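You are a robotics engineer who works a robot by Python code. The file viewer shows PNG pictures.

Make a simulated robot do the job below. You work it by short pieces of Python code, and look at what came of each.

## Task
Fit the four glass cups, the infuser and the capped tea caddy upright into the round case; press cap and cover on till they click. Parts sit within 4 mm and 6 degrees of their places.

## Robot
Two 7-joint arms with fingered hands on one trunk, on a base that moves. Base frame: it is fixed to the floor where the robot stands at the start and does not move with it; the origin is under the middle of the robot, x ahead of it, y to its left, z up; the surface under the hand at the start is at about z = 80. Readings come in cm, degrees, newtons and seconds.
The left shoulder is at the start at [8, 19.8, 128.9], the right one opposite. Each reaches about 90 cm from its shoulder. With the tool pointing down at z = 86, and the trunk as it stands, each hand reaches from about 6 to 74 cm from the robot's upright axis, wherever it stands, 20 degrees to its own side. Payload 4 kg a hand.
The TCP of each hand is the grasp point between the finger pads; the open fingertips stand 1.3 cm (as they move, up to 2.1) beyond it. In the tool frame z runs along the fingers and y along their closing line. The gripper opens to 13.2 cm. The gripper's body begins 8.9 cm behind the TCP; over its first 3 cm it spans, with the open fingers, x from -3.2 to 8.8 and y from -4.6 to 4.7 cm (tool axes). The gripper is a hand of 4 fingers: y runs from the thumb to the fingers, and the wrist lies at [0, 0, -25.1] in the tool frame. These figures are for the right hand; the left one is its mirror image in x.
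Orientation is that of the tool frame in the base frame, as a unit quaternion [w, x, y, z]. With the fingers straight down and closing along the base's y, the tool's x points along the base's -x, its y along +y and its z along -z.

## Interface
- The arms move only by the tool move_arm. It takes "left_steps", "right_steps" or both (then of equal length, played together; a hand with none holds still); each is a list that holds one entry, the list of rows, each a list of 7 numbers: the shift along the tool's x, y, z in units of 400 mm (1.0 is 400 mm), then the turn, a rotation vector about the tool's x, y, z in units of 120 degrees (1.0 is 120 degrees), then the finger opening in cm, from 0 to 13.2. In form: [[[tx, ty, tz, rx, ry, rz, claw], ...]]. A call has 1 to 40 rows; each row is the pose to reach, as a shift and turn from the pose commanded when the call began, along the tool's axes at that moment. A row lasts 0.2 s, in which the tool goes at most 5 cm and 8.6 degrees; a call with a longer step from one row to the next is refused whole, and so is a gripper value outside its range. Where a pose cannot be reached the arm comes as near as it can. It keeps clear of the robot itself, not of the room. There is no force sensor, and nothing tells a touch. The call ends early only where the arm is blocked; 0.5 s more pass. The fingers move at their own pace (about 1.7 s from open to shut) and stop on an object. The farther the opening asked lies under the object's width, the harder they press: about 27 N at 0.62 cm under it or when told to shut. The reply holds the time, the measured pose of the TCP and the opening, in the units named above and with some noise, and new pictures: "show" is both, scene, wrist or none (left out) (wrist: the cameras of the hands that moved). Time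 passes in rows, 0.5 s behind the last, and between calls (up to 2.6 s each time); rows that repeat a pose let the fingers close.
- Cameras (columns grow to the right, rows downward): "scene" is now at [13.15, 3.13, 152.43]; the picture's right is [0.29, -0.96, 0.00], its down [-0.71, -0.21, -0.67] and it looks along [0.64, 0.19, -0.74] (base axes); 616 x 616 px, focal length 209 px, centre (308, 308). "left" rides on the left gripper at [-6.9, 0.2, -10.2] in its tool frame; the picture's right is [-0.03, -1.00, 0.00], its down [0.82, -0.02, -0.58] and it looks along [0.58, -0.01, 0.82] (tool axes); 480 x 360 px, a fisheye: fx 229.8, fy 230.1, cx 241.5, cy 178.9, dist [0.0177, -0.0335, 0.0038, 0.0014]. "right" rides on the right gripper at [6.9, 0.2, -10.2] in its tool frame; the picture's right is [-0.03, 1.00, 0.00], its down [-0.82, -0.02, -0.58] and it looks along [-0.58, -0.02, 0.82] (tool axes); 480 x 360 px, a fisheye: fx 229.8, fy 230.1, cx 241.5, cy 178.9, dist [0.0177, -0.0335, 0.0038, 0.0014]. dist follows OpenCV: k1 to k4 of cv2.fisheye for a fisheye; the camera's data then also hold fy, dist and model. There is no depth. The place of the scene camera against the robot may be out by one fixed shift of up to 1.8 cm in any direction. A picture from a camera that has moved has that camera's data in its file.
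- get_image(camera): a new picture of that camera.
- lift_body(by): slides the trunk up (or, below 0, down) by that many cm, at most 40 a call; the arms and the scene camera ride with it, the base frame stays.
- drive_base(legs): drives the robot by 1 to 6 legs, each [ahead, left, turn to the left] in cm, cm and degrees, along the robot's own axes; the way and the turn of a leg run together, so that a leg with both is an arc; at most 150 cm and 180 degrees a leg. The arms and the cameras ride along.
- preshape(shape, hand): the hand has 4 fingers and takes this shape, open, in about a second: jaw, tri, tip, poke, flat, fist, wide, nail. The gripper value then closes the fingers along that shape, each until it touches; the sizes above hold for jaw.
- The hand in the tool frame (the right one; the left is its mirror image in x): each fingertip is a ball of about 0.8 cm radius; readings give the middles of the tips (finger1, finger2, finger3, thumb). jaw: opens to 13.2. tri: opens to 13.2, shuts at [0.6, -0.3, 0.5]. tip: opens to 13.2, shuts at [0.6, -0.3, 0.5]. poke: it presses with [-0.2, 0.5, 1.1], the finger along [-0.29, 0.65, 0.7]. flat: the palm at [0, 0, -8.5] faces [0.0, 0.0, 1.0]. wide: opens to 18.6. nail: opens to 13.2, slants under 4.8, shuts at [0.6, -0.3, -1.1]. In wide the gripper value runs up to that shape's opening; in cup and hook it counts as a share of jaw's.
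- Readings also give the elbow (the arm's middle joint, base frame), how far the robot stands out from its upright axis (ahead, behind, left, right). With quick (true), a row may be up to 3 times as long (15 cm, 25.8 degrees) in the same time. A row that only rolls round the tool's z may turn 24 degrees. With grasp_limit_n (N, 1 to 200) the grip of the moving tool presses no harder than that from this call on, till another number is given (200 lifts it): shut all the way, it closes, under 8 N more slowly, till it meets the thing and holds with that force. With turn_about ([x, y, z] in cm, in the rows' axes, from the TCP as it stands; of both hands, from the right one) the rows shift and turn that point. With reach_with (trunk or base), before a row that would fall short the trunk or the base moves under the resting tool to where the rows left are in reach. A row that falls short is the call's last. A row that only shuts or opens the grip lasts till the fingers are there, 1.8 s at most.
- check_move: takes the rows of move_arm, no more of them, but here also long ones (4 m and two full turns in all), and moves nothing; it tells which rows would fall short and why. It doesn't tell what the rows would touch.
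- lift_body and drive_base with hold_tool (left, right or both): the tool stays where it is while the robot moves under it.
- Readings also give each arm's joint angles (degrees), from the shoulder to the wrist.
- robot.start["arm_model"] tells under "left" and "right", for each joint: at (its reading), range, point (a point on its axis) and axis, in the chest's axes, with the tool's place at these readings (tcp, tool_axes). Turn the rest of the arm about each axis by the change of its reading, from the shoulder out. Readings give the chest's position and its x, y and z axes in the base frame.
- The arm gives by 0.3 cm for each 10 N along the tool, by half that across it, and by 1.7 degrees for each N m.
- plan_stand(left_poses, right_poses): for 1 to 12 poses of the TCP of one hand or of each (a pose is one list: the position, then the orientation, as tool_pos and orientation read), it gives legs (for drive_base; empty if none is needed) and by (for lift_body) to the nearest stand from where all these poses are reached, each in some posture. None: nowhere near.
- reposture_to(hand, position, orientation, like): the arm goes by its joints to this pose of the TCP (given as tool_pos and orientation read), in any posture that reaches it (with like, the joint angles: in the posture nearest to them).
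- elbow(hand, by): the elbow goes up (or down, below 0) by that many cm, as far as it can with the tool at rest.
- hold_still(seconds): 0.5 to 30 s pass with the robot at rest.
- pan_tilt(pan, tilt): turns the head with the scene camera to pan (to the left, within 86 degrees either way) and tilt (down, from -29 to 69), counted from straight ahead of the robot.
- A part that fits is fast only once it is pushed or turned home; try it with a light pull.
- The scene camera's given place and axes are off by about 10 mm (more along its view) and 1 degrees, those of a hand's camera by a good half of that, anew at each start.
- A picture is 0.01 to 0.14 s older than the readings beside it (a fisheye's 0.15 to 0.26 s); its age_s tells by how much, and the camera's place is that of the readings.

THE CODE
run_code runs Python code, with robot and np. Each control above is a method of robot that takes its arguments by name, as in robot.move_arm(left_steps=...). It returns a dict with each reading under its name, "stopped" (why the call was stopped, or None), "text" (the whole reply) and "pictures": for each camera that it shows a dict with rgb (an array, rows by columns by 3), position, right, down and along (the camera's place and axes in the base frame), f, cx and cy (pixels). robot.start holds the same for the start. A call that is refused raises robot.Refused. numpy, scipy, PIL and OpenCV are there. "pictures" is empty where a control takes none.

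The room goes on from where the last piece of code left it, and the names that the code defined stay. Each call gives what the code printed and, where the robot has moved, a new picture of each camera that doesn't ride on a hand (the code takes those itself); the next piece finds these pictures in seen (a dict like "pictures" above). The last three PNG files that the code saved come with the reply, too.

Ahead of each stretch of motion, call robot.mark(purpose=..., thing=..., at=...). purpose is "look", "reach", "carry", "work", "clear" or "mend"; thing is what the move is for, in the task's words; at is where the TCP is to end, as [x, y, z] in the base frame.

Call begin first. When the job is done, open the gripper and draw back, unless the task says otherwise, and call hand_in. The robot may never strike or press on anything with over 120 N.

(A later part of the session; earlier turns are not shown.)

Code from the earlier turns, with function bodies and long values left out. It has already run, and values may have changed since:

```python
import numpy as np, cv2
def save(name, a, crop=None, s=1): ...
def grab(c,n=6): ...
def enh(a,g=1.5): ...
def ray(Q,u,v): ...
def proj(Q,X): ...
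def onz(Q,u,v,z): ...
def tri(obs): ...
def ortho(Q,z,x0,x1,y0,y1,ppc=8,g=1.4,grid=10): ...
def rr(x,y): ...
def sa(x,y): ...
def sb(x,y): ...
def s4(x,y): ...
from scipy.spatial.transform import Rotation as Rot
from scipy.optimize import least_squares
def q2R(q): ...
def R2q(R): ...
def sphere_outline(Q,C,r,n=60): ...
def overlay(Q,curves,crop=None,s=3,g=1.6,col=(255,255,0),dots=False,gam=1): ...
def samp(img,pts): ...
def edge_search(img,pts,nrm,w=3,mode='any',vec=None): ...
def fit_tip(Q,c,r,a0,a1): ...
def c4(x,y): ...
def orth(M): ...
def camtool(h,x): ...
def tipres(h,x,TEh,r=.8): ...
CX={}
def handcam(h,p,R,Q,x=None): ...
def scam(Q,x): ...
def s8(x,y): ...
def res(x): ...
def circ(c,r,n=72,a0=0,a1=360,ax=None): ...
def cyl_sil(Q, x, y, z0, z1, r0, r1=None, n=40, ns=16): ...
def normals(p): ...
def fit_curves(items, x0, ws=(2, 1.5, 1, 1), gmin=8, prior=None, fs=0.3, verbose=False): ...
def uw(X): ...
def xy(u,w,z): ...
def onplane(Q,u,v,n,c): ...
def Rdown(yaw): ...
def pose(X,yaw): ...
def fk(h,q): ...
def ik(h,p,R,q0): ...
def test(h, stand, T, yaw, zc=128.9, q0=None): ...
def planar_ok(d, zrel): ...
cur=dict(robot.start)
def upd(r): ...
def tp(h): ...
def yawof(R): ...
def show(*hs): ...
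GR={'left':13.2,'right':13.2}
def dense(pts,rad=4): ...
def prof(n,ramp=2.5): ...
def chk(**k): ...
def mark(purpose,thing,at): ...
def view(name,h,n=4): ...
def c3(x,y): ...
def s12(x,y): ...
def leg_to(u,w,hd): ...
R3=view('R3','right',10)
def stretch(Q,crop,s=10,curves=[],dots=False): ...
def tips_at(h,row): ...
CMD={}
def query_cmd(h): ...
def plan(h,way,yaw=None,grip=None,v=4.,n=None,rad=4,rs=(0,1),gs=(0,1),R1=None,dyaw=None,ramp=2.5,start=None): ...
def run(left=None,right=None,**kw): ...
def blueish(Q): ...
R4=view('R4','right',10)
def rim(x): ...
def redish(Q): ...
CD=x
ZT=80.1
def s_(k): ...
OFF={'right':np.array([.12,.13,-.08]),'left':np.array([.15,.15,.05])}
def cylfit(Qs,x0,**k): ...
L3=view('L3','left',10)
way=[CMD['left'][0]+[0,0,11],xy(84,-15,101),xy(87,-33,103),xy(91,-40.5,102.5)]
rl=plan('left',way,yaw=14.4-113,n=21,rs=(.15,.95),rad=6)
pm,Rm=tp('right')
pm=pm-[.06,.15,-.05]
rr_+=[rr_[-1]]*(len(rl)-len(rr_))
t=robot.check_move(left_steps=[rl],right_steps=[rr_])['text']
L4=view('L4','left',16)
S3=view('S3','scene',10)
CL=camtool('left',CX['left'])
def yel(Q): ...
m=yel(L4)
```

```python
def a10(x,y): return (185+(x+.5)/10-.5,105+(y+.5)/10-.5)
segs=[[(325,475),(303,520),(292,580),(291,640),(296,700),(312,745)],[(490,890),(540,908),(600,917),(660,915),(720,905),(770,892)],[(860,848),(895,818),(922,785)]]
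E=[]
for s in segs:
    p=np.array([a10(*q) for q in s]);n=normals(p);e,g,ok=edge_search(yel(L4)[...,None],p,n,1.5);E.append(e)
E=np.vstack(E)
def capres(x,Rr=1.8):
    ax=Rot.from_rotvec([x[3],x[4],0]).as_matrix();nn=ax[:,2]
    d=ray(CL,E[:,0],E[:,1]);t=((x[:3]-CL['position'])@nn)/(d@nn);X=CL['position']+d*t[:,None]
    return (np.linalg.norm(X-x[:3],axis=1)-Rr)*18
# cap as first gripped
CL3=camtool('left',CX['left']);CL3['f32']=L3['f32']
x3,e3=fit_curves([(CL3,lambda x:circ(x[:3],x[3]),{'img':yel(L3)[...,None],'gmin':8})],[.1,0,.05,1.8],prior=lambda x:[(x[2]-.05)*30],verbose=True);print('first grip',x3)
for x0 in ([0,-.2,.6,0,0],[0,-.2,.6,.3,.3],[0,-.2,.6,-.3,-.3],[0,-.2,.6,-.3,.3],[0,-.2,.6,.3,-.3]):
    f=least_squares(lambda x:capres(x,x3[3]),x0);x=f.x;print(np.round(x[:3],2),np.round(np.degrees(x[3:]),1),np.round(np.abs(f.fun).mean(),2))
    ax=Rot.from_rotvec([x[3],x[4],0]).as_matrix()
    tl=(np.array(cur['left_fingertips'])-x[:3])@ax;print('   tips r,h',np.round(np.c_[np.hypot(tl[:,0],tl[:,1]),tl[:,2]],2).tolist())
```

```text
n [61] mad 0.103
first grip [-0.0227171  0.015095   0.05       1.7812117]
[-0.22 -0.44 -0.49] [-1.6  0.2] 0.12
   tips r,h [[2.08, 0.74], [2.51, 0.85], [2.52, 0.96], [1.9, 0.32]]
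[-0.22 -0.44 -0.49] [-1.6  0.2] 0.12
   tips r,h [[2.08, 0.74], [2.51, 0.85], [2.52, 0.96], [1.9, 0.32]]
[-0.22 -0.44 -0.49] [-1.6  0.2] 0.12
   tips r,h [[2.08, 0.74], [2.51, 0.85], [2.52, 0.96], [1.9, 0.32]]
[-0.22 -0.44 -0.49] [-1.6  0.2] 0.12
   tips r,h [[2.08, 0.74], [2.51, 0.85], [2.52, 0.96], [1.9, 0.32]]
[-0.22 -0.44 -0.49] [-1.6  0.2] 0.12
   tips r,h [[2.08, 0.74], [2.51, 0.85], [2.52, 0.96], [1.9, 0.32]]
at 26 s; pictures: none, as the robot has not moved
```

```python
L4=view('L4','left',30);CL['f32']=L4['f32']
g=L4['f32'][140:205,205:290].sum(-1);g=cv2.resize(g,None,fx=14,fy=14,interpolation=cv2.INTER_CUBIC)
save('a.png',np.clip((g-90)*2.2,0,255).astype(np.uint8))
def sdf_cyl(P,x,Rr=1.79,H=1.28):
    ax=Rot.from_rotvec([x[3],x[4],0]).as_matrix();t=(P-x[:3])@ax
    d=np.stack([np.hypot(t[...,0],t[...,1])-Rr,np.abs(t[...,2]-H/2)-H/2],-1)
    return np.minimum(d.max(-1),0)+np.linalg.norm(np.maximum(d,0),axis=-1)
dE=ray(CL,E[:,0],E[:,1]);ts=np.linspace(10,16,300)
def silres(x): return sdf_cyl(CL['position']+dE[:,None]*ts[None,:,None],x).min(1)*18
tips=np.array(cur['left_fingertips']);sols=[]
rng=np.random.default_rng(0)
for i in range(40):
    x0=np.r_[rng.normal([0,-.2,.4],.4),rng.normal(0,.5,2)]
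    f=least_squares(lambda x:np.r_[silres(x)/.25,(sdf_cyl(tips[:3],x)-.6)/.12,min(0,sdf_cyl(tips[3],x)-.6)/.12],x0);sols.append((f.cost,f.x))
sols.sort(key=lambda s:s[0]);last=None
for c,x in sols:
    if last is None or abs(c-last)>.05:
        ax=Rot.from_rotvec([x[3],x[4],0]).as_matrix();tl=(tips-x[:3])@ax
        print(round(c,2),np.round(x[:3],2),np.round(np.degrees(x[3:]),1),np.round(np.c_[np.hypot(tl[:,0],tl[:,1]),tl[:,2]],2).tolist())
    last=c
x=sols[0][1];ax=Rot.from_rotvec([x[3],x[4],0]).as_matrix()
save('b.png',overlay(CL,[proj(CL,circ(x[:3],1.79,ax=ax)),proj(CL,circ(x[:3]+ax[:,2]*1.28,1.79,ax=ax))]+[sphere_outline(CL,t,.8) for t in tips],(185,105,310,225),10,2.2,gam=.7,dots=True))
```

```text
L4 cam in tool [ -6.96   0.23 -10.08] [ 0.5795 -0.0146  0.8148] [-0.0238 -0.9997 -0.001 ]
13.98 [ 0.12 -0.37 -0.14] [ 3.8 -2.2] [[2.33, 0.35], [2.25, 0.3], [2.27, 0.69], [2.21, 0.01]]
14.91 [ 0.11 -0.37 -0.19] [ 4.2 -3. ] [[2.31, 0.41], [2.27, 0.31], [2.28, 0.72], [2.19, 0.08]]
15.48 [ 0.31 -0.35 -0.03] [ 4.7 -5.9] [[2.45, 0.35], [2.1, 0.08], [2.17, 0.5], [2.39, 0.04]]
15.75 [ 0.08 -0.39 -0.19] [ 3.1 -1.9] [[2.3, 0.4], [2.29, 0.37], [2.3, 0.72], [2.17, 0.05]]
15.96 [ 0.31 -0.33 -0.05] [ 5.9 -6.8] [[2.45, 0.38], [2.09, 0.04], [2.18, 0.53], [2.39, 0.09]]
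17.37 [ 0.04 -0.39 -0.19] [ 3.1 -0.3] [[2.28, 0.35], [2.31, 0.42], [2.3, 0.77], [2.14, -0.01]]
19.84 [ 0.01 -0.39 -0.2 ] [2.9 0.9] [[2.26, 0.33], [2.33, 0.47], [2.32, 0.82], [2.11, -0.04]]
21.22 [-0.   -0.39 -0.2 ] [3.2 1.5] [[2.25, 0.3], [2.34, 0.48], [2.32, 0.84], [2.09, -0.06]]
21.69 [-0.   -0.4  -0.19] [2.6 1.8] [[2.26, 0.29], [2.34, 0.49], [2.32, 0.82], [2.1, -0.08]]
22.65 [ 0.4  -0.3   0.01] [ 7.5 -8.1] [[2.5, 0.35], [2.0, -0.07], [2.14, 0.5], [2.47, 0.09]]
23.29 [ 0.4  -0.33 -0.01] [ 5.  -9.1] [[2.51, 0.46], [2.02, -0.01], [2.13, 0.42], [2.48, 0.17]]
23.92 [-0.03 -0.4  -0.2 ] [3.  2.7] [[2.24, 0.26], [2.35, 0.52], [2.32, 0.87], [2.07, -0.11]]
24.3 [ 0.41 -0.31 -0.02] [ 6.4 -9.6] [[2.51, 0.46], [2.0, -0.06], [2.13, 0.46], [2.48, 0.19]]
26.26 [ 0.45 -0.3   0.06] [ 6.8 -8.9] [[2.55, 0.35], [1.95, -0.12], [2.1, 0.41], [2.53, 0.08]]
27.75 [-0.07 -0.4  -0.27] [2.7 1.8] [[2.21, 0.37], [2.39, 0.57], [2.36, 0.91], [2.04, 0.0]]
41.16 [-0.14 -0.41 -0.21] [2.5 7.8] [[2.17, 0.15], [2.4, 0.72], [2.34, 1.05], [1.95, -0.25]]
49.09 [-0.22 -0.56  0.18] [-15.3  39.8] [[2.1, -0.6], [1.92, 1.77], [2.13, 1.21], [1.56, -1.22]]
53.03 [ 0.26 -0.48 -0.24] [-5.1 -9.6] [[2.37, 0.92], [2.22, 0.44], [2.2, 0.35], [2.32, 0.49]]
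53.45 [-0.13 -0.59  0.29] [-18.   39.5] [[2.17, -0.65], [1.92, 1.69], [2.12, 1.01], [1.64, -1.31]]
62.39 [-0.23 -0.19  0.14] [23.9 36.1] [[1.46, -1.27], [2.26, 0.77], [1.69, 2.09], [1.22, -1.4]]
62.7 [-0.3  -0.28  0.03] [17.5 36.7] [[1.61, -1.08], [2.29, 1.04], [1.75, 2.06], [1.23, -1.3]]
63.33 [-0.34 -0.08  0.04] [31.8 35.4] [[1.34, -1.18], [2.32, 0.75], [1.55, 2.4], [1.23, -1.2]]
64.81 [-0.2  -0.22  0.17] [21.4 37. ] [[1.49, -1.29], [2.24, 0.81], [1.73, 2.0], [1.21, -1.46]]
64.95 [ 0.76 -0.45 -0.11] [ -6.6 -21.8] [[2.57, 1.4], [1.91, 0.2], [1.89, 0.01], [2.65, 1.03]]
67.98 [-0.17 -0.2   0.2 ] [22.4 36.7] [[1.47, -1.33], [2.23, 0.74], [1.72, 1.99], [1.22, -1.49]]
68.52 [ 0.78 -0.3   0.19] [  3.5 -16.3] [[2.78, 0.68], [1.72, -0.24], [1.92, 0.11], [2.84, 0.4]]
70.97 [-0.18 -0.14  0.24] [27.2 38.4] [[1.3, -1.44], [2.22, 0.68], [1.63, 2.12], [1.16, -1.52]]
71.32 [ 0.   -0.61  0.42] [-20.4  37.2] [[2.28, -0.7], [1.94, 1.53], [2.1, 0.73], [1.78, -1.38]]
72.86 [ 0.02 -0.64  0.45] [-22.1  38.1] [[2.31, -0.7], [1.93, 1.56], [2.09, 0.69], [1.81, -1.4]]
78.64 [ 0.04 -0.61  0.47] [-20.2  38.6] [[2.28, -0.8], [1.94, 1.5], [2.08, 0.71], [1.76, -1.48]]
90.73 [-0.43 -0.41 -0.17] [ 4.5 37.4] [[1.86, -0.61], [2.2, 1.61], [1.92, 2.01], [1.36, -1.01]]
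95.5 [-0.15 -0.72  0.13] [-27.5  29.5] [[2.35, 0.03], [1.9, 1.87], [2.21, 0.7], [1.97, -0.72]]
97.76 [-0.64 -0.54  0.24] [-14.8  82.1] [[1.67, -0.87], [1.23, 2.65], [1.77, 2.2], [0.99, -1.27]]
104.65 [-0.42 -0.44 -0.23] [-1.1 26.9] [[2.0, -0.2], [2.29, 1.5], [2.22, 1.64], [1.58, -0.67]]
132.81 [-0.64 -0.44 -0.41] [ 1.2 39. ] [[1.89, -0.26], [2.14, 2.05], [1.94, 2.29], [1.36, -0.7]]
148.68 [-0.46 -0.8  -0.28] [-34.4  25.9] [[2.12, 0.77], [1.8, 2.4], [2.48, 0.92], [1.84, -0.03]]
153.34 [ 0.08 -0.65 -0.73] [-18.2 -80.4] [[1.32, 2.28], [2.42, -1.1], [1.7, -1.79], [0.42, 2.28]]
223.43 [-0.32 -0.03  0.09] [104.8 -69.7] [[1.77, -0.08], [1.52, -1.85], [2.86, 0.05], [1.55, 0.78]]
at 26 s; pictures: a.png, b.png
```

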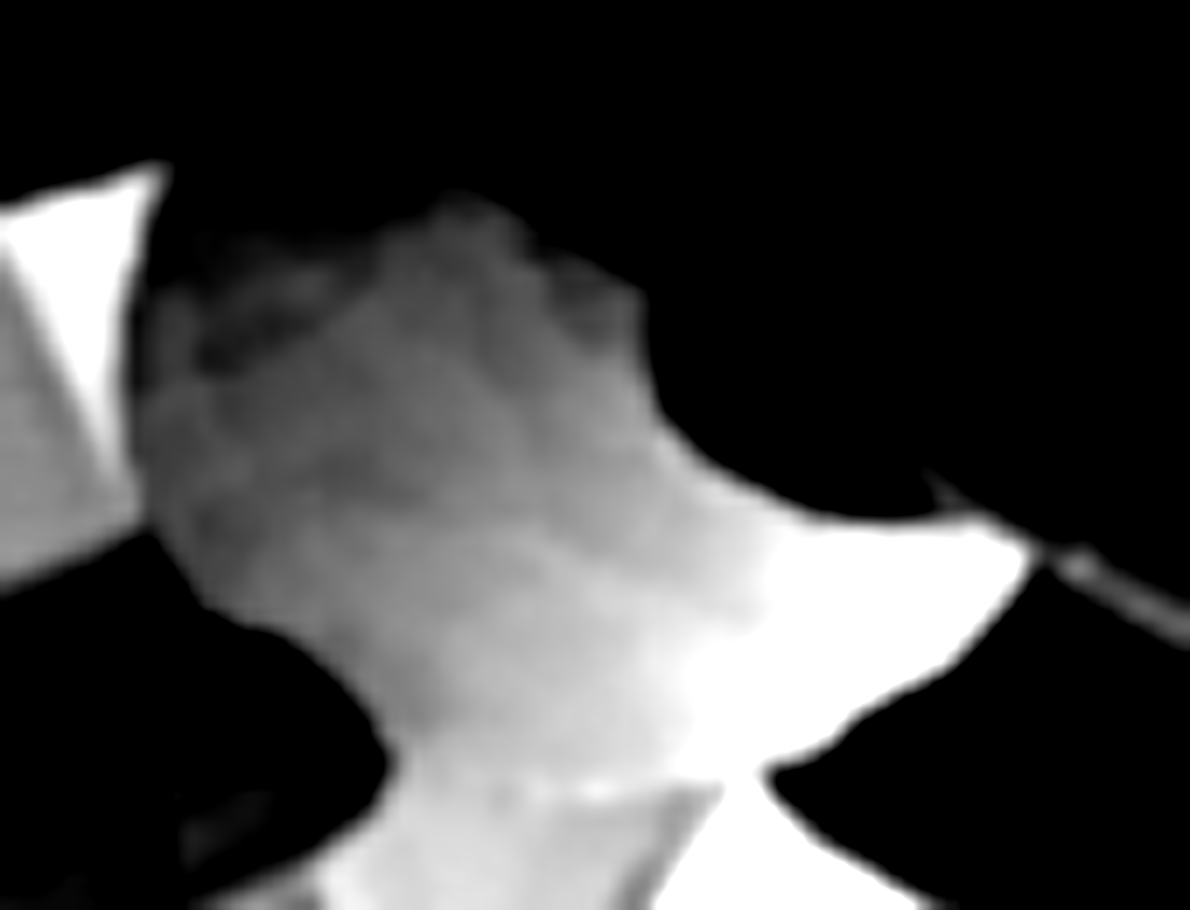

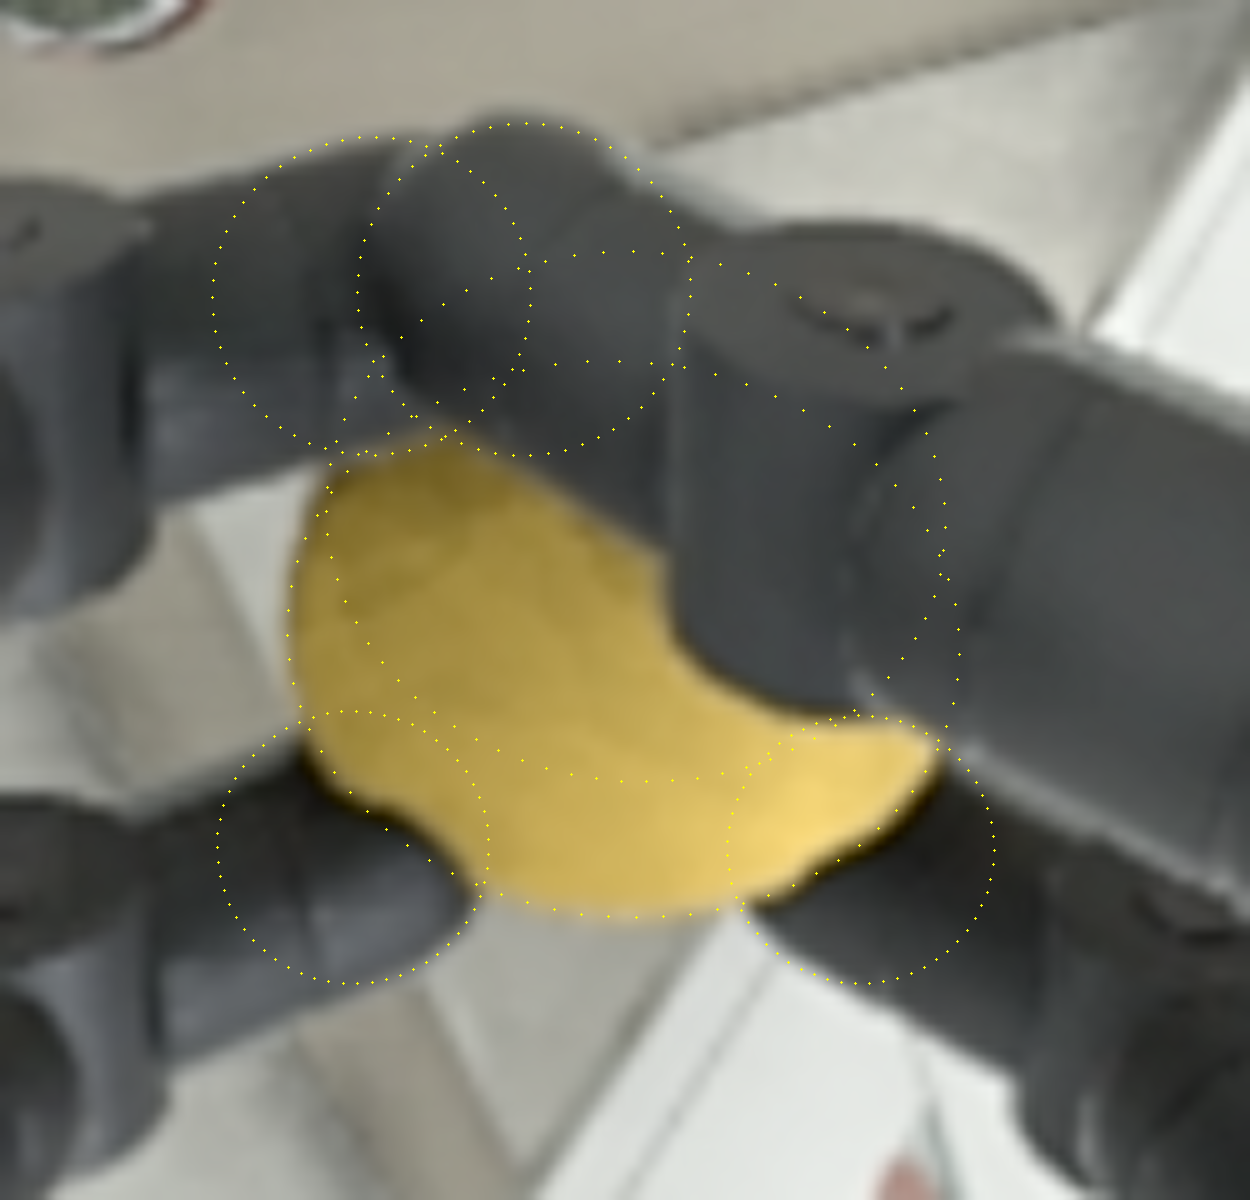

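```python
R7=view('R7','right',10)
pL,RL=tp('left');capx=sols[0][1]
def capcurves(Q,x,p,R):
    ax=R@Rot.from_rotvec([x[3],x[4],0]).as_matrix();c=p+R@x[:3]
    return [proj(Q,circ(c,1.79,36,ax=ax)),proj(Q,circ(c+ax[:,2]*1.28,1.79,36,ax=ax))]
save('a.png',overlay(R7,capcurves(R7,capx,pL,RL)+[proj(R7,cyl_sil(R7,CD[0],CD[1],ZT,88.1,1.75))],None,3,1.8,dots=True))
x,e=fit_curves([(L4,lambda x:circ([x[0],x[1],x[2]],x[3]),{'gmin':10}),(R3,lambda x:circ([x[4],x[5],x[2]],x[3]),{'gmin':10}),(R4,lambda x:circ([x[4],x[5],x[2]],x[3]),{'gmin':10})],[CD[0],CD[1],89.1,1.31,CD[0],CD[1]],verbose=True);print(x)
save('b.png',stretch(L4,(170,60,230,120),16,[proj(L4,circ(x[:3],x[3])),proj(L4,cyl_sil(L4,x[0],x[1],ZT,88.1,1.78))],dots=True))
```

```text
R7 cam in tool [  6.93   0.25 -10.11] [-0.5788 -0.0155  0.8153] [-0.0246  0.9997  0.0016]
n [72, 72, 72] mad 0.108
[103.37728302 -17.70163979  89.09678887   1.30371727 103.29832445
 -17.58466314]
at 26 s; pictures: a.png, b.png
```

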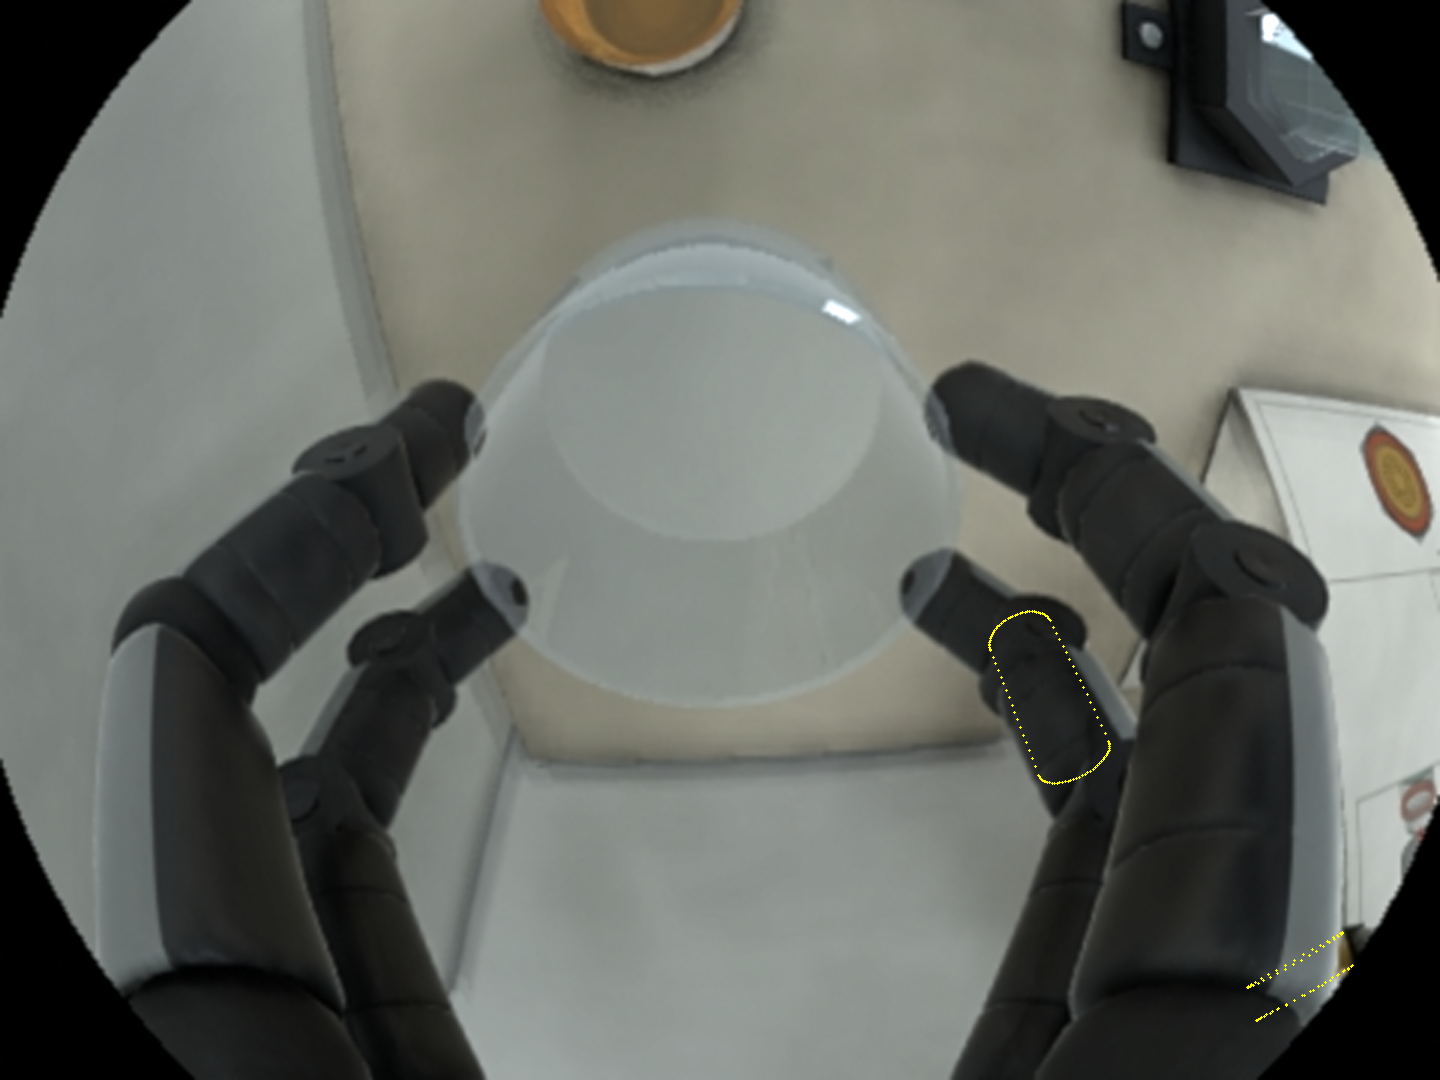

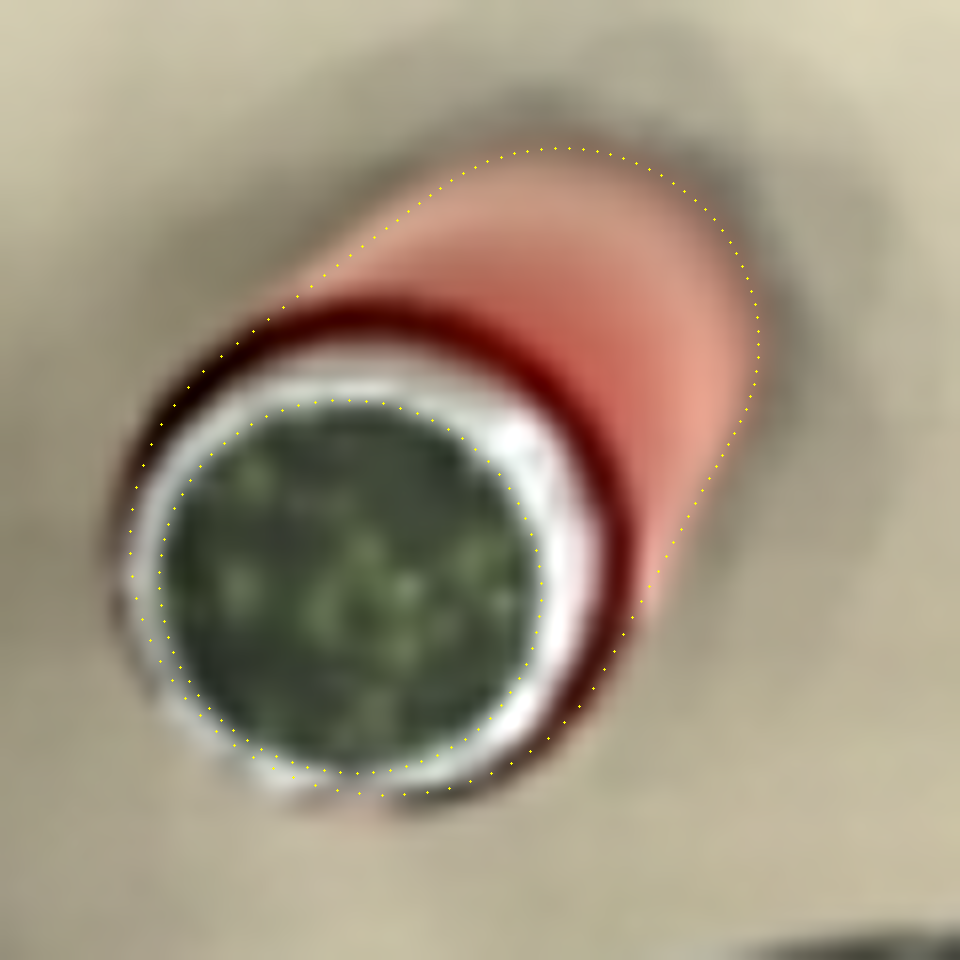

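```python
CDL=np.array([103.37,-17.69]);OFF['left']=np.array([-.03,.05,.05])
Rl=Rdown(14.4-113);cb=np.array([.09,-.455,1.14])
T=np.r_[CDL,90.7]-Rl@cb
rl=plan('left',[np.r_[T[:2]-OFF['left'][:2],99.5],T-OFF['left']],n=8,rad=4)
rr_=plan('right',[CMD['right'][0]],yaw=14.4+25,n=8)
t=robot.check_move(left_steps=[rl],right_steps=[rr_])['text'];print(t[:200],uw(T))
if t.startswith('every row'):
    mark('carry','cap of the tea caddy',T)
    run(left=rl,right=rr_,grasp_limit_n=15);print(cur['stands out'],cur['left_fingertips'])
    L5=view('L5','left',12);R8=view('R8','right',16);pL,RL=tp('left')
    save('a.png',overlay(L5,[proj(L5,cyl_sil(L5,*CDL,ZT,88.1,1.87))]+capcurves(L5,capx,pL,RL),(175,50,310,225),7,2.2,gam=.7,dots=True))
    c=proj(R8,np.r_[CDL,89]).astype(int);print(c)
    save('b.png',overlay(R8,[proj(R8,cyl_sil(R8,*CDL,ZT,88.1,1.87))]+capcurves(R8,capx,pL,RL),(c[0]-50,c[1]-60,c[0]+50,min(360,c[1]+50)),10,2.0,gam=.7,dots=True))
```

```text
every row is in reach
left fingertips at the last pose, as now bent (base frame): [[104.5, -19.8, 91.6], [105.2, -16.2, 91.5], [102.2, -15.8, 91.3], [103.7, -20.0, 92.0]]
right fingertips at the last  [ 96.10678117 -43.10193786  91.84      ]
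t 28.3 stopped None base [46.65, -19.17, 10.2] chest [47.15, -18.85, 143.27]
left xyz [103.85 -17.56  91.99] uw [ 96.22 -42.83  91.99] yaw -98.4 tilt [-0.09 -0.07] grip 1.07 q [-30.8, 39.1, 10.4, 38.1, 146.5, 105.8, 158.7] elbow [ 71. -25. 122.]
right xyz [ 89.26 -35.99  95.  ] uw [ 77.51 -57.06  95.  ] yaw 39.2 tilt [-0.44  0.21] grip 6.93 q [8.7, 11.2, -27.5, 133.0, 109.7, 159.8, -18.0] elbow [ 49. -50. 110.]
left meas-cmd [0.01 0.34 0.2 ] [-0.07  0.09  0.16]
right meas-cmd [ 0.02 -0.05  0.  ] [ 0.21  0.44 -0.25]
["left joints allow a turn about the tool's z of: [330.0, -10.0]", "right joints allow a turn about the tool's z of: [190.0, -150.0]"]
[62.5, 27.5, 28.9, 32.2] [[-1.8, 0.78, 0.23], [1.76, 1.13, 0.32], [1.78, -1.99, 0.7], [-2.1, 0.2, -0.04]]
L5 cam in tool [ -7.01   0.21 -10.14] [ 0.578  -0.0129  0.8159] [-0.0251 -0.9996  0.002 ]
R8 cam in tool [  6.82   0.26 -10.02] [-0.5772 -0.0146  0.8165] [-2.440e-02  9.997e-01  6.000e-04]
[282 287]
at 28 s; pictures: scene, a.png, b.png
```

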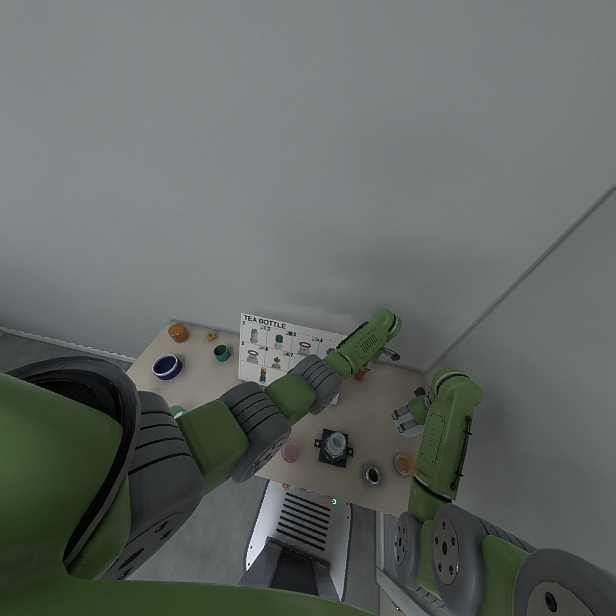

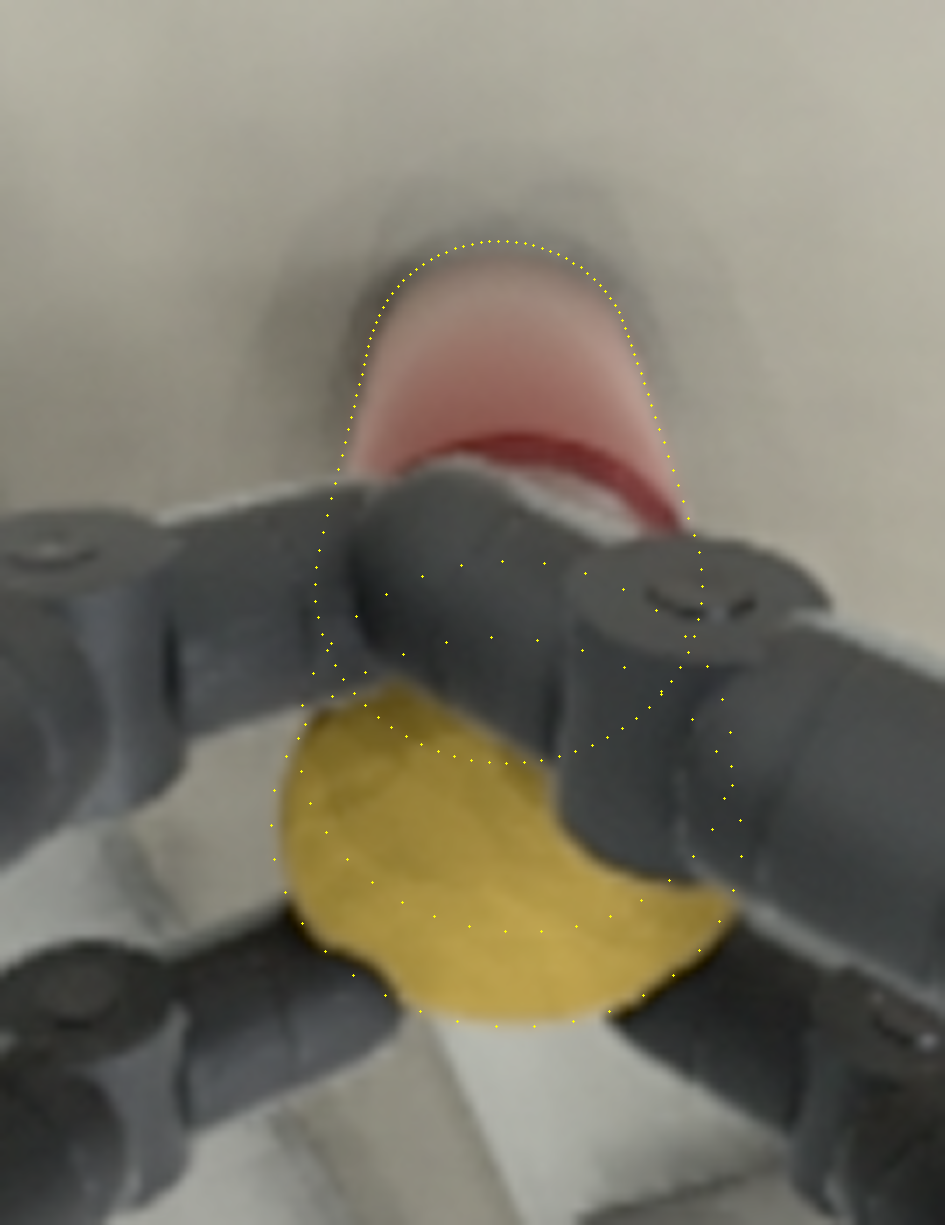

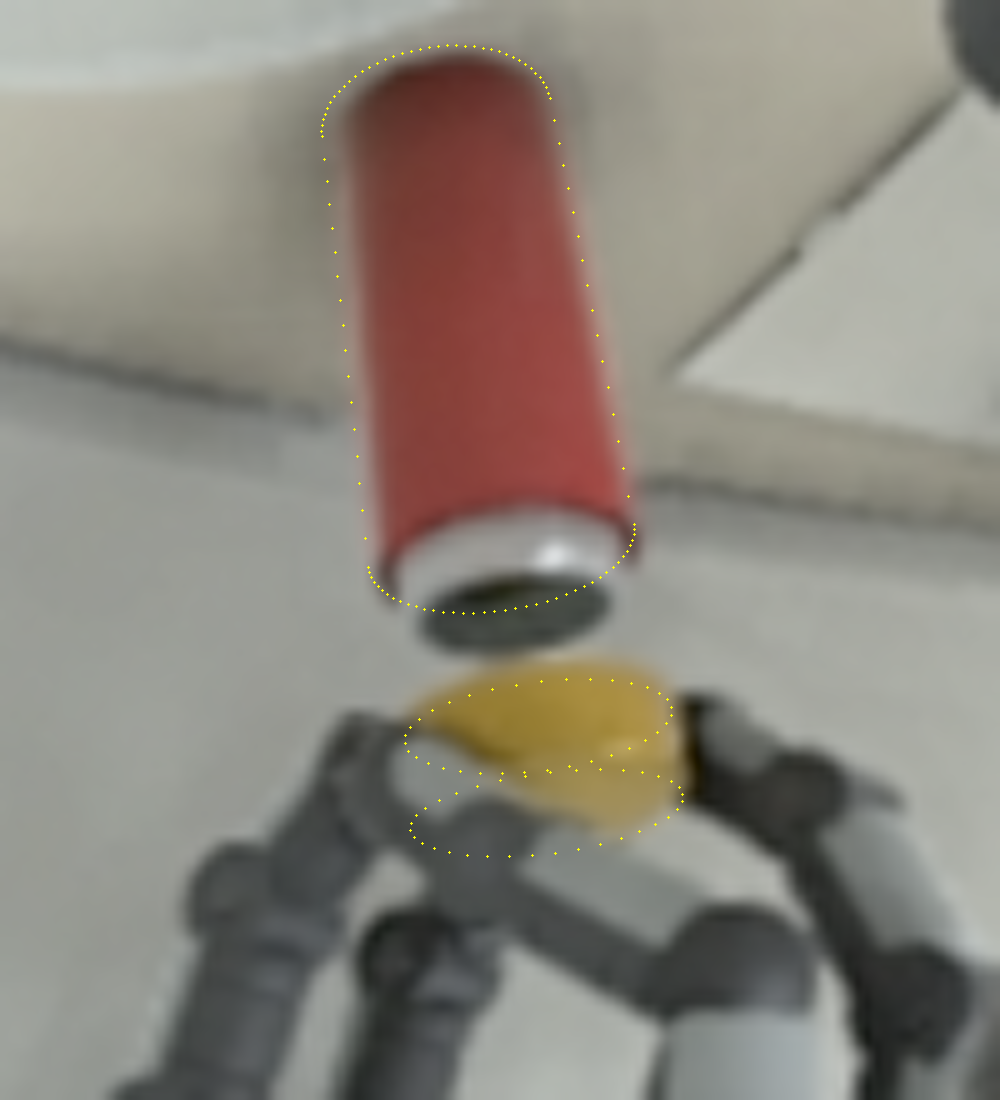

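```python
def shifted(Q,d):
    o=dict(Q);o['position']=Q['position']+d;return o
def Y(Q): return yel(Q)[...,None]
# caddy in the right picture (own offset) and in the left picture
xr,_=fit_curves([(R8,lambda x:circ([x[0],x[1],x[2]],1.305),{'gmin':10}),(R8,lambda x:cyl_sil(R8,x[0],x[1],x[2]-9.0,x[2]-1,x[3])[np.r_[0:56,96:112]],{'gmin':6})],[*CDL,89.1,1.78],ws=(3,2,1.5,1),verbose=True,prior=lambda x:[(x[2]-89.1)*30]);print('right sees',xr)
def near_arc(Q,c,r,a0,a1,n=30):
    d=Q['position'][:2]-c[:2];a=np.degrees(np.arctan2(d[1],d[0]));return circ(c,r,n,a+a0,a+a1)
itl=[(L5,lambda x:near_arc(L5,np.array([x[0],x[1],88.1]),x[2],-60,35),{'gmin':3}),(L5,lambda x:cyl_sil(L5,x[0],x[1],ZT,86,x[2])[np.r_[0:50,102:112]],{'img':redish(L5),'gmin':1.5})]
xl,e=fit_curves(itl,[*CDL,1.85],ws=(2,1.5,1),verbose=True);print('left sees',xl)
save('a.png',stretch(L5,(205,70,290,135),12,e,dots=True))
R8s=shifted(R8,np.r_[xl[:2]-xr[:2],89.1-xr[2]])
c0=(232,227)
def b10(x,y): return (c0[0]+(x+.5)/10-.5,c0[1]+(y+.5)/10-.5)
def snap(img,segs,w=1.5):
    out=[]
    for s in segs:
        p=np.array(s);e,g,ok=edge_search(img,p,normals(p),w);out.append(e[ok])
    return np.vstack(out)
ER=snap(Y(R8),[[b10(*q) for q in s] for s in [[(420,705),(450,685),(490,670),(540,660),(590,657),(630,660),(660,675),(678,700),(686,740),(688,780)],[(675,803),(650,820),(620,828),(590,831)]]])
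def l7(x,y): return (175+(x+.5)/7-.5,50+(y+.5)/7-.5)
EL=snap(Y(L5),[[l7(*q) for q in s] for s in [[(303,725),(288,765),(281,810),(282,850),(290,890)],[(420,1005),(460,1018),(510,1024),(560,1021),(600,1012)],[(690,965),(715,942),(733,918)]]])
tips=np.array(cur['left_fingertips'])
def sil(Q,Ep,x,t0,t1):
    o=(Q['position']-pL)@RL;d=ray(Q,Ep[:,0],Ep[:,1])@RL;ts=np.linspace(t0,t1,400)
    return sdf_cyl(o+d[:,None]*ts[None,:,None],x,x[5],x[6]).min(1)*230/np.linalg.norm(o)
Dr=np.linalg.norm(R8s['position']-pL)
f=least_squares(lambda x:np.r_[sil(L5,EL,x,10,16)/.25,sil(R8s,ER,x,Dr-4,Dr+4)/.25,(sdf_cyl(tips,x,x[5],x[6])-.55)/.15,(x[5]-1.8)/.04,(x[6]-1.3)/.1],np.r_[capx,1.8,1.3],diff_step=None,x_scale=[.1,.1,.1,.05,.05,.05,.05])
x=f.x;print(f.cost,np.round(x[:3],2),np.round(np.degrees(x[3:5]),1),x[5:]);capx=x[:5]
ax=RL@Rot.from_rotvec([x[3],x[4],0]).as_matrix();cbw=pL+RL@x[:3]+ax[:,2]*x[6];print('cap bottom',cbw,'axis',np.degrees(ax[:2,2]),'err',cbw[:2]-xl[:2])
save('b.png',overlay(R8s,[proj(R8s,cyl_sil(R8s,*xl[:2],ZT,88.1,1.8))]+capcurves(R8s,capx,pL,RL),(250,270,315,325),16,2.0,gam=.7,dots=True))
```

```text
n [72, 68] mad 0.189
right sees [103.24382411 -17.71390936  89.21311933   1.70137175]
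n [30, 58] mad 0.114
left sees [103.35949226 -17.43807688   1.90366851]
41.84450740578758 [ 0.14 -0.43 -0.05] [ 5.  -0.6] [1.78636485 1.40534519]
cap bottom [103.31917863 -17.35633147  90.63868468] axis [-5.12986997  0.06497112] err [-0.04031363  0.08174541]
at 28 s; pictures: a.png, b.png
```

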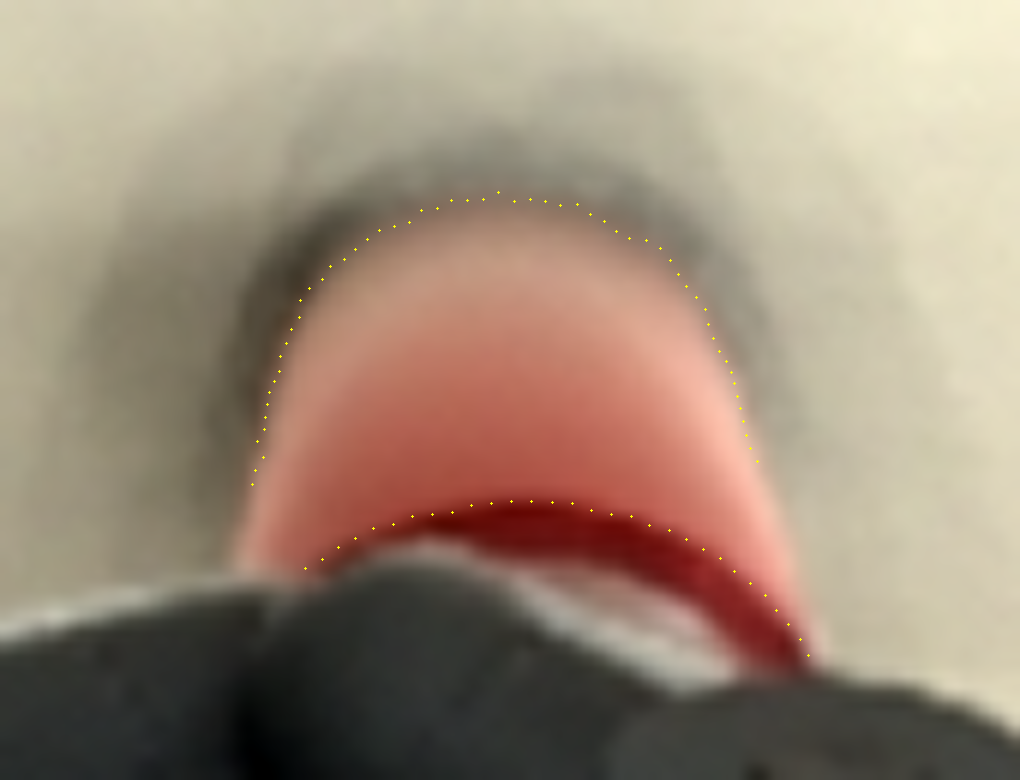

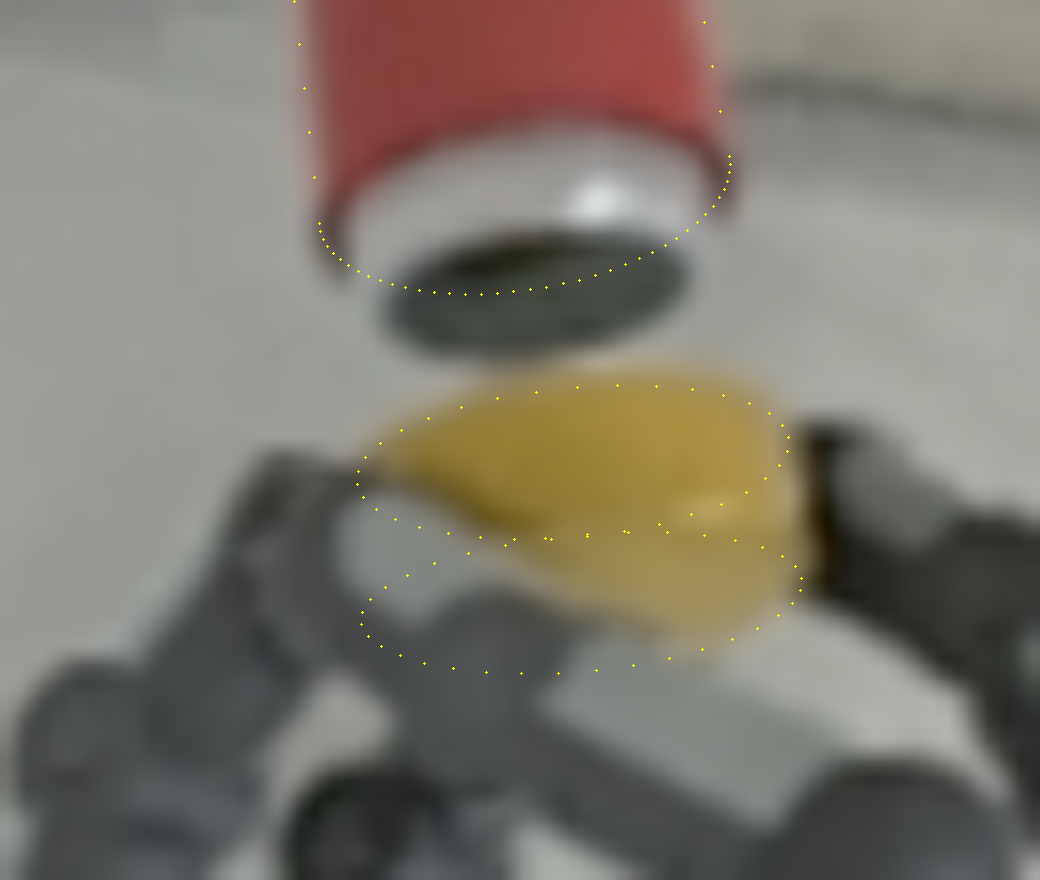

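```python
cb=(cbw-pL)@RL;print(cb)
p0,Rc=CMD['left'];cbc=p0+Rc@cb
Rn=Rot.from_rotvec([0,np.radians(-4.3),0]).as_matrix()@Rc;print(np.degrees((Rn@Rot.from_rotvec([capx[3],capx[4],0]).as_matrix())[:2,2]))
def rowto(h,p,R,g=None):
    p0,R0_=CMD[h]
    return [float(c) for c in np.r_[(p-p0)@R0_/40,np.degrees(Rot.from_matrix(R0_.T@R).as_rotvec())/120,GR[h] if g is None else g]]
corr=np.array([.05,-.10,0]);rows=[]
for a,dz in [(.4,-.2),(.8,-.5),(1,-.9),(1,-1.3),(1,-1.7),(1,-2.1),(1,-2.5),(1,-2.85)]:
    R=Rot.from_rotvec([0,np.radians(-4.3*a),0]).as_matrix()@Rc
    rows.append(rowto('left',cbc+corr*a+[0,0,dz]-R@cb,R))
chk(left=rows)
mark('work','cap of the tea caddy',cbc+corr+[0,0,-2.85]-Rn@cb)
run(left=rows);print(cur['left_fingertips'])
L6=view('L6','left',10);R9=view('R9','right',16);pL,RL=tp('left')
save('a.png',overlay(L6,[],(175,50,310,225),7,2.2,gam=.7,dots=True))
R9s=shifted(R9,np.r_[xl[:2]-xr[:2],89.1-xr[2]])
save('b.png',overlay(R9s,[proj(R9s,cyl_sil(R9s,*xl[:2],ZT,88.1,1.8))],(232,227,332,337),10,2.0,gam=.7,dots=True))
```

```text
[ 0.12563001 -0.55319292  1.35185058]
[-0.74953059  0.15390341]
[8] every row is in reach
left fingertips at the last pose, as now bent (base frame): [[104.3, -19.9, 88.9], [105.2, -16.3, 88.8], [102.1, -15.9, 88.3], [103.6, -20.1, 89.1]]
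t 30.4 stopped None base [46.64, -19.16, 10.2] chest [46.9, -18.72, 143.34]
left xyz [103.81 -18.01  89.5 ] uw [ 96.07 -43.26  89.5 ] yaw -98.7 tilt [ 4.45 -0.26] grip 1.12 q [-31.8, 35.9, 9.0, 41.2, 148.4, 98.2, 163.2] elbow [ 69. -25. 120.]
left meas-cmd [ 0.03 -0.01  0.52] [-0.25 -0.15 -0.09]
["left joints allow a turn about the tool's z of: [340.0, -10.0]"]
[[-1.8, 0.78, 0.23], [1.76, 1.13, 0.32], [1.81, -1.97, 0.48], [-2.09, 0.1, -0.15]]
L6 cam in tool [ -6.91   0.11 -10.14] [ 0.5797 -0.0148  0.8147] [-0.029  -0.9996  0.0023]
R9 cam in tool [  6.85   0.25 -10.02] [-0.5787 -0.0126  0.8155] [-0.0256  0.9998 -0.0027]
at 30 s; pictures: scene, a.png, b.png
```

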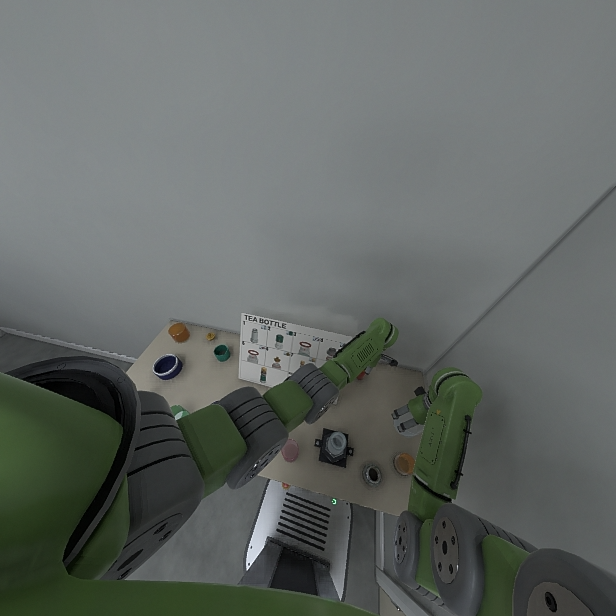

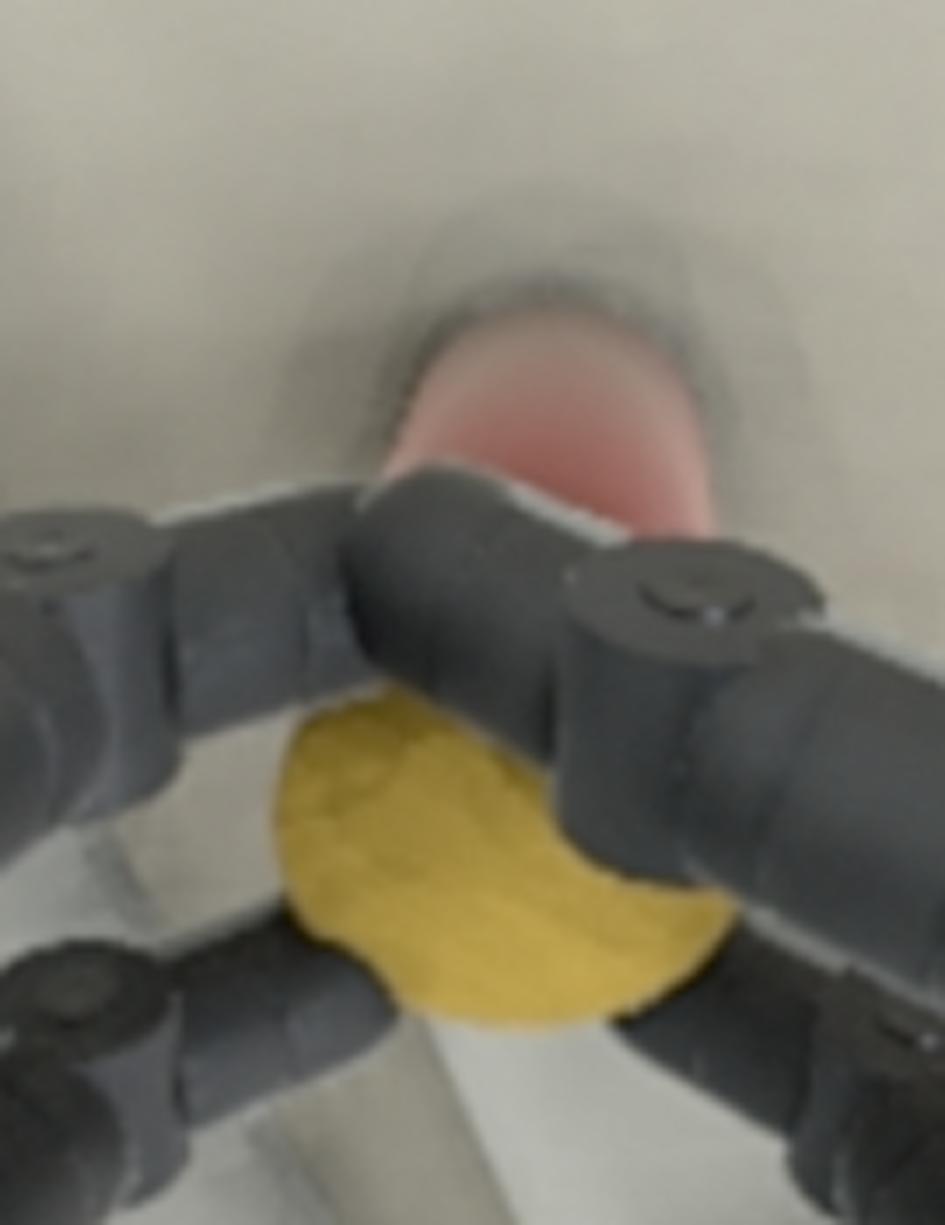

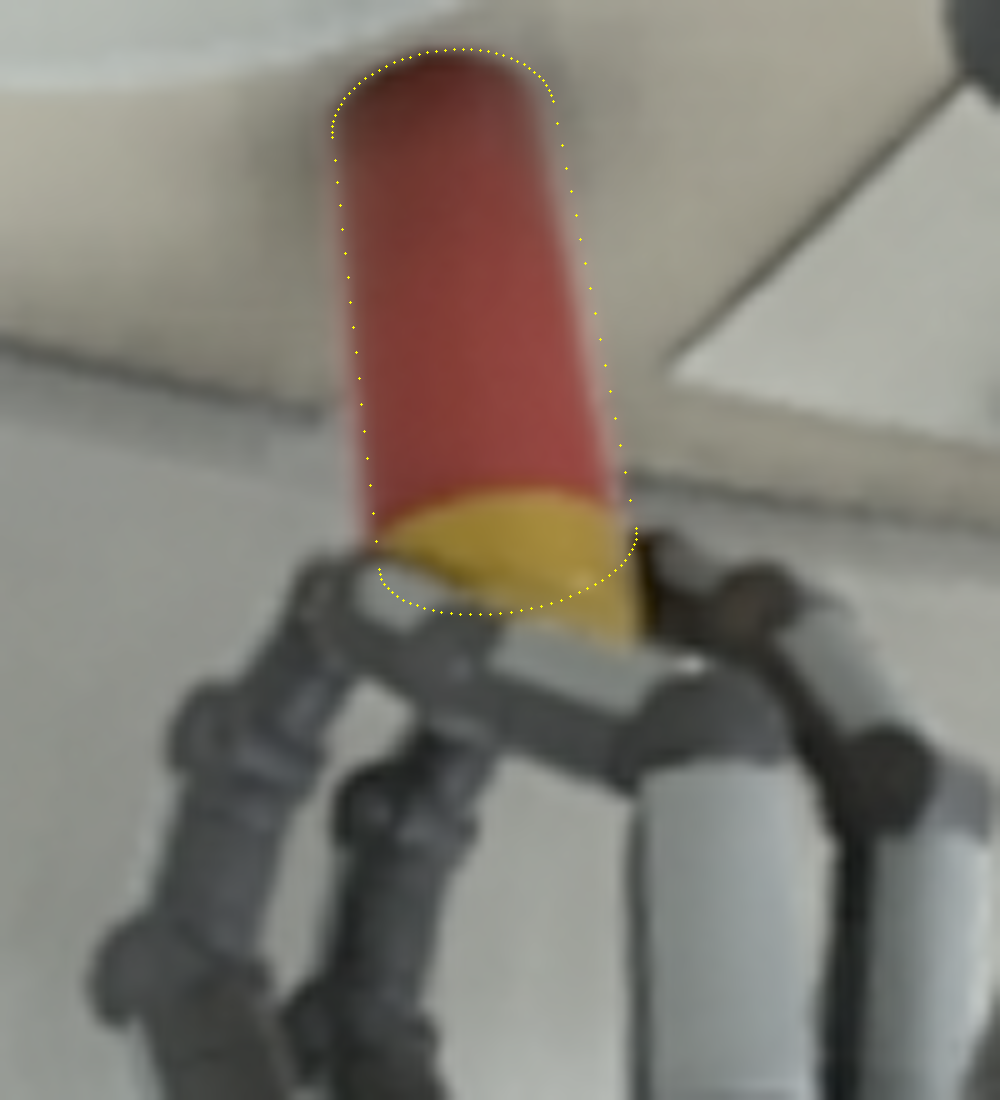

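```python
p0,Rc=CMD['left']
rows=[rowto('left',p0+[0,0,-d],Rc) for d in (.25,.5,.75)]
mark('work','cap of the tea caddy',tp('left')[0]-[0,0,.1])
run(left=rows);print(cur['left_fingertips'])
L7=view('L7','left',6);R10=view('R10','right',16)
save('a.png',overlay(L7,[],(175,50,310,225),7,2.2,gam=.7,dots=True))
save('b.png',overlay(R10,[],(232,227,332,337),10,2.0,gam=.7,dots=True))
```

```text
t 31.5 stopped None base [46.64, -19.17, 10.2] chest [46.76, -18.83, 143.31]
left xyz [103.87 -18.03  89.55] uw [ 96.12 -43.29  89.55] yaw -98.7 tilt [ 4.62 -0.11] grip 1.2 q [-31.7, 36.8, 8.2, 40.3, 148.9, 97.1, 163.7] elbow [ 70. -25. 121.]
left meas-cmd [ 0.09 -0.03  1.32] [-0.1  -0.33 -0.09]
["left joints allow a turn about the tool's z of: [340.0, 0.0]"]
[[-1.8, 0.78, 0.23], [1.76, 1.13, 0.32], [1.81, -1.97, 0.48], [-2.04, 0.17, -0.25]]
L7 cam in tool [-6.95  0.28 -9.98] [ 0.5773 -0.0148  0.8164] [-0.0279 -0.9996  0.0017]
R10 cam in tool [  7.03   0.38 -10.07] [-0.5778 -0.012   0.8161] [-0.0234  0.9998 -0.0019]
at 31 s; pictures: scene, a.png, b.png
```

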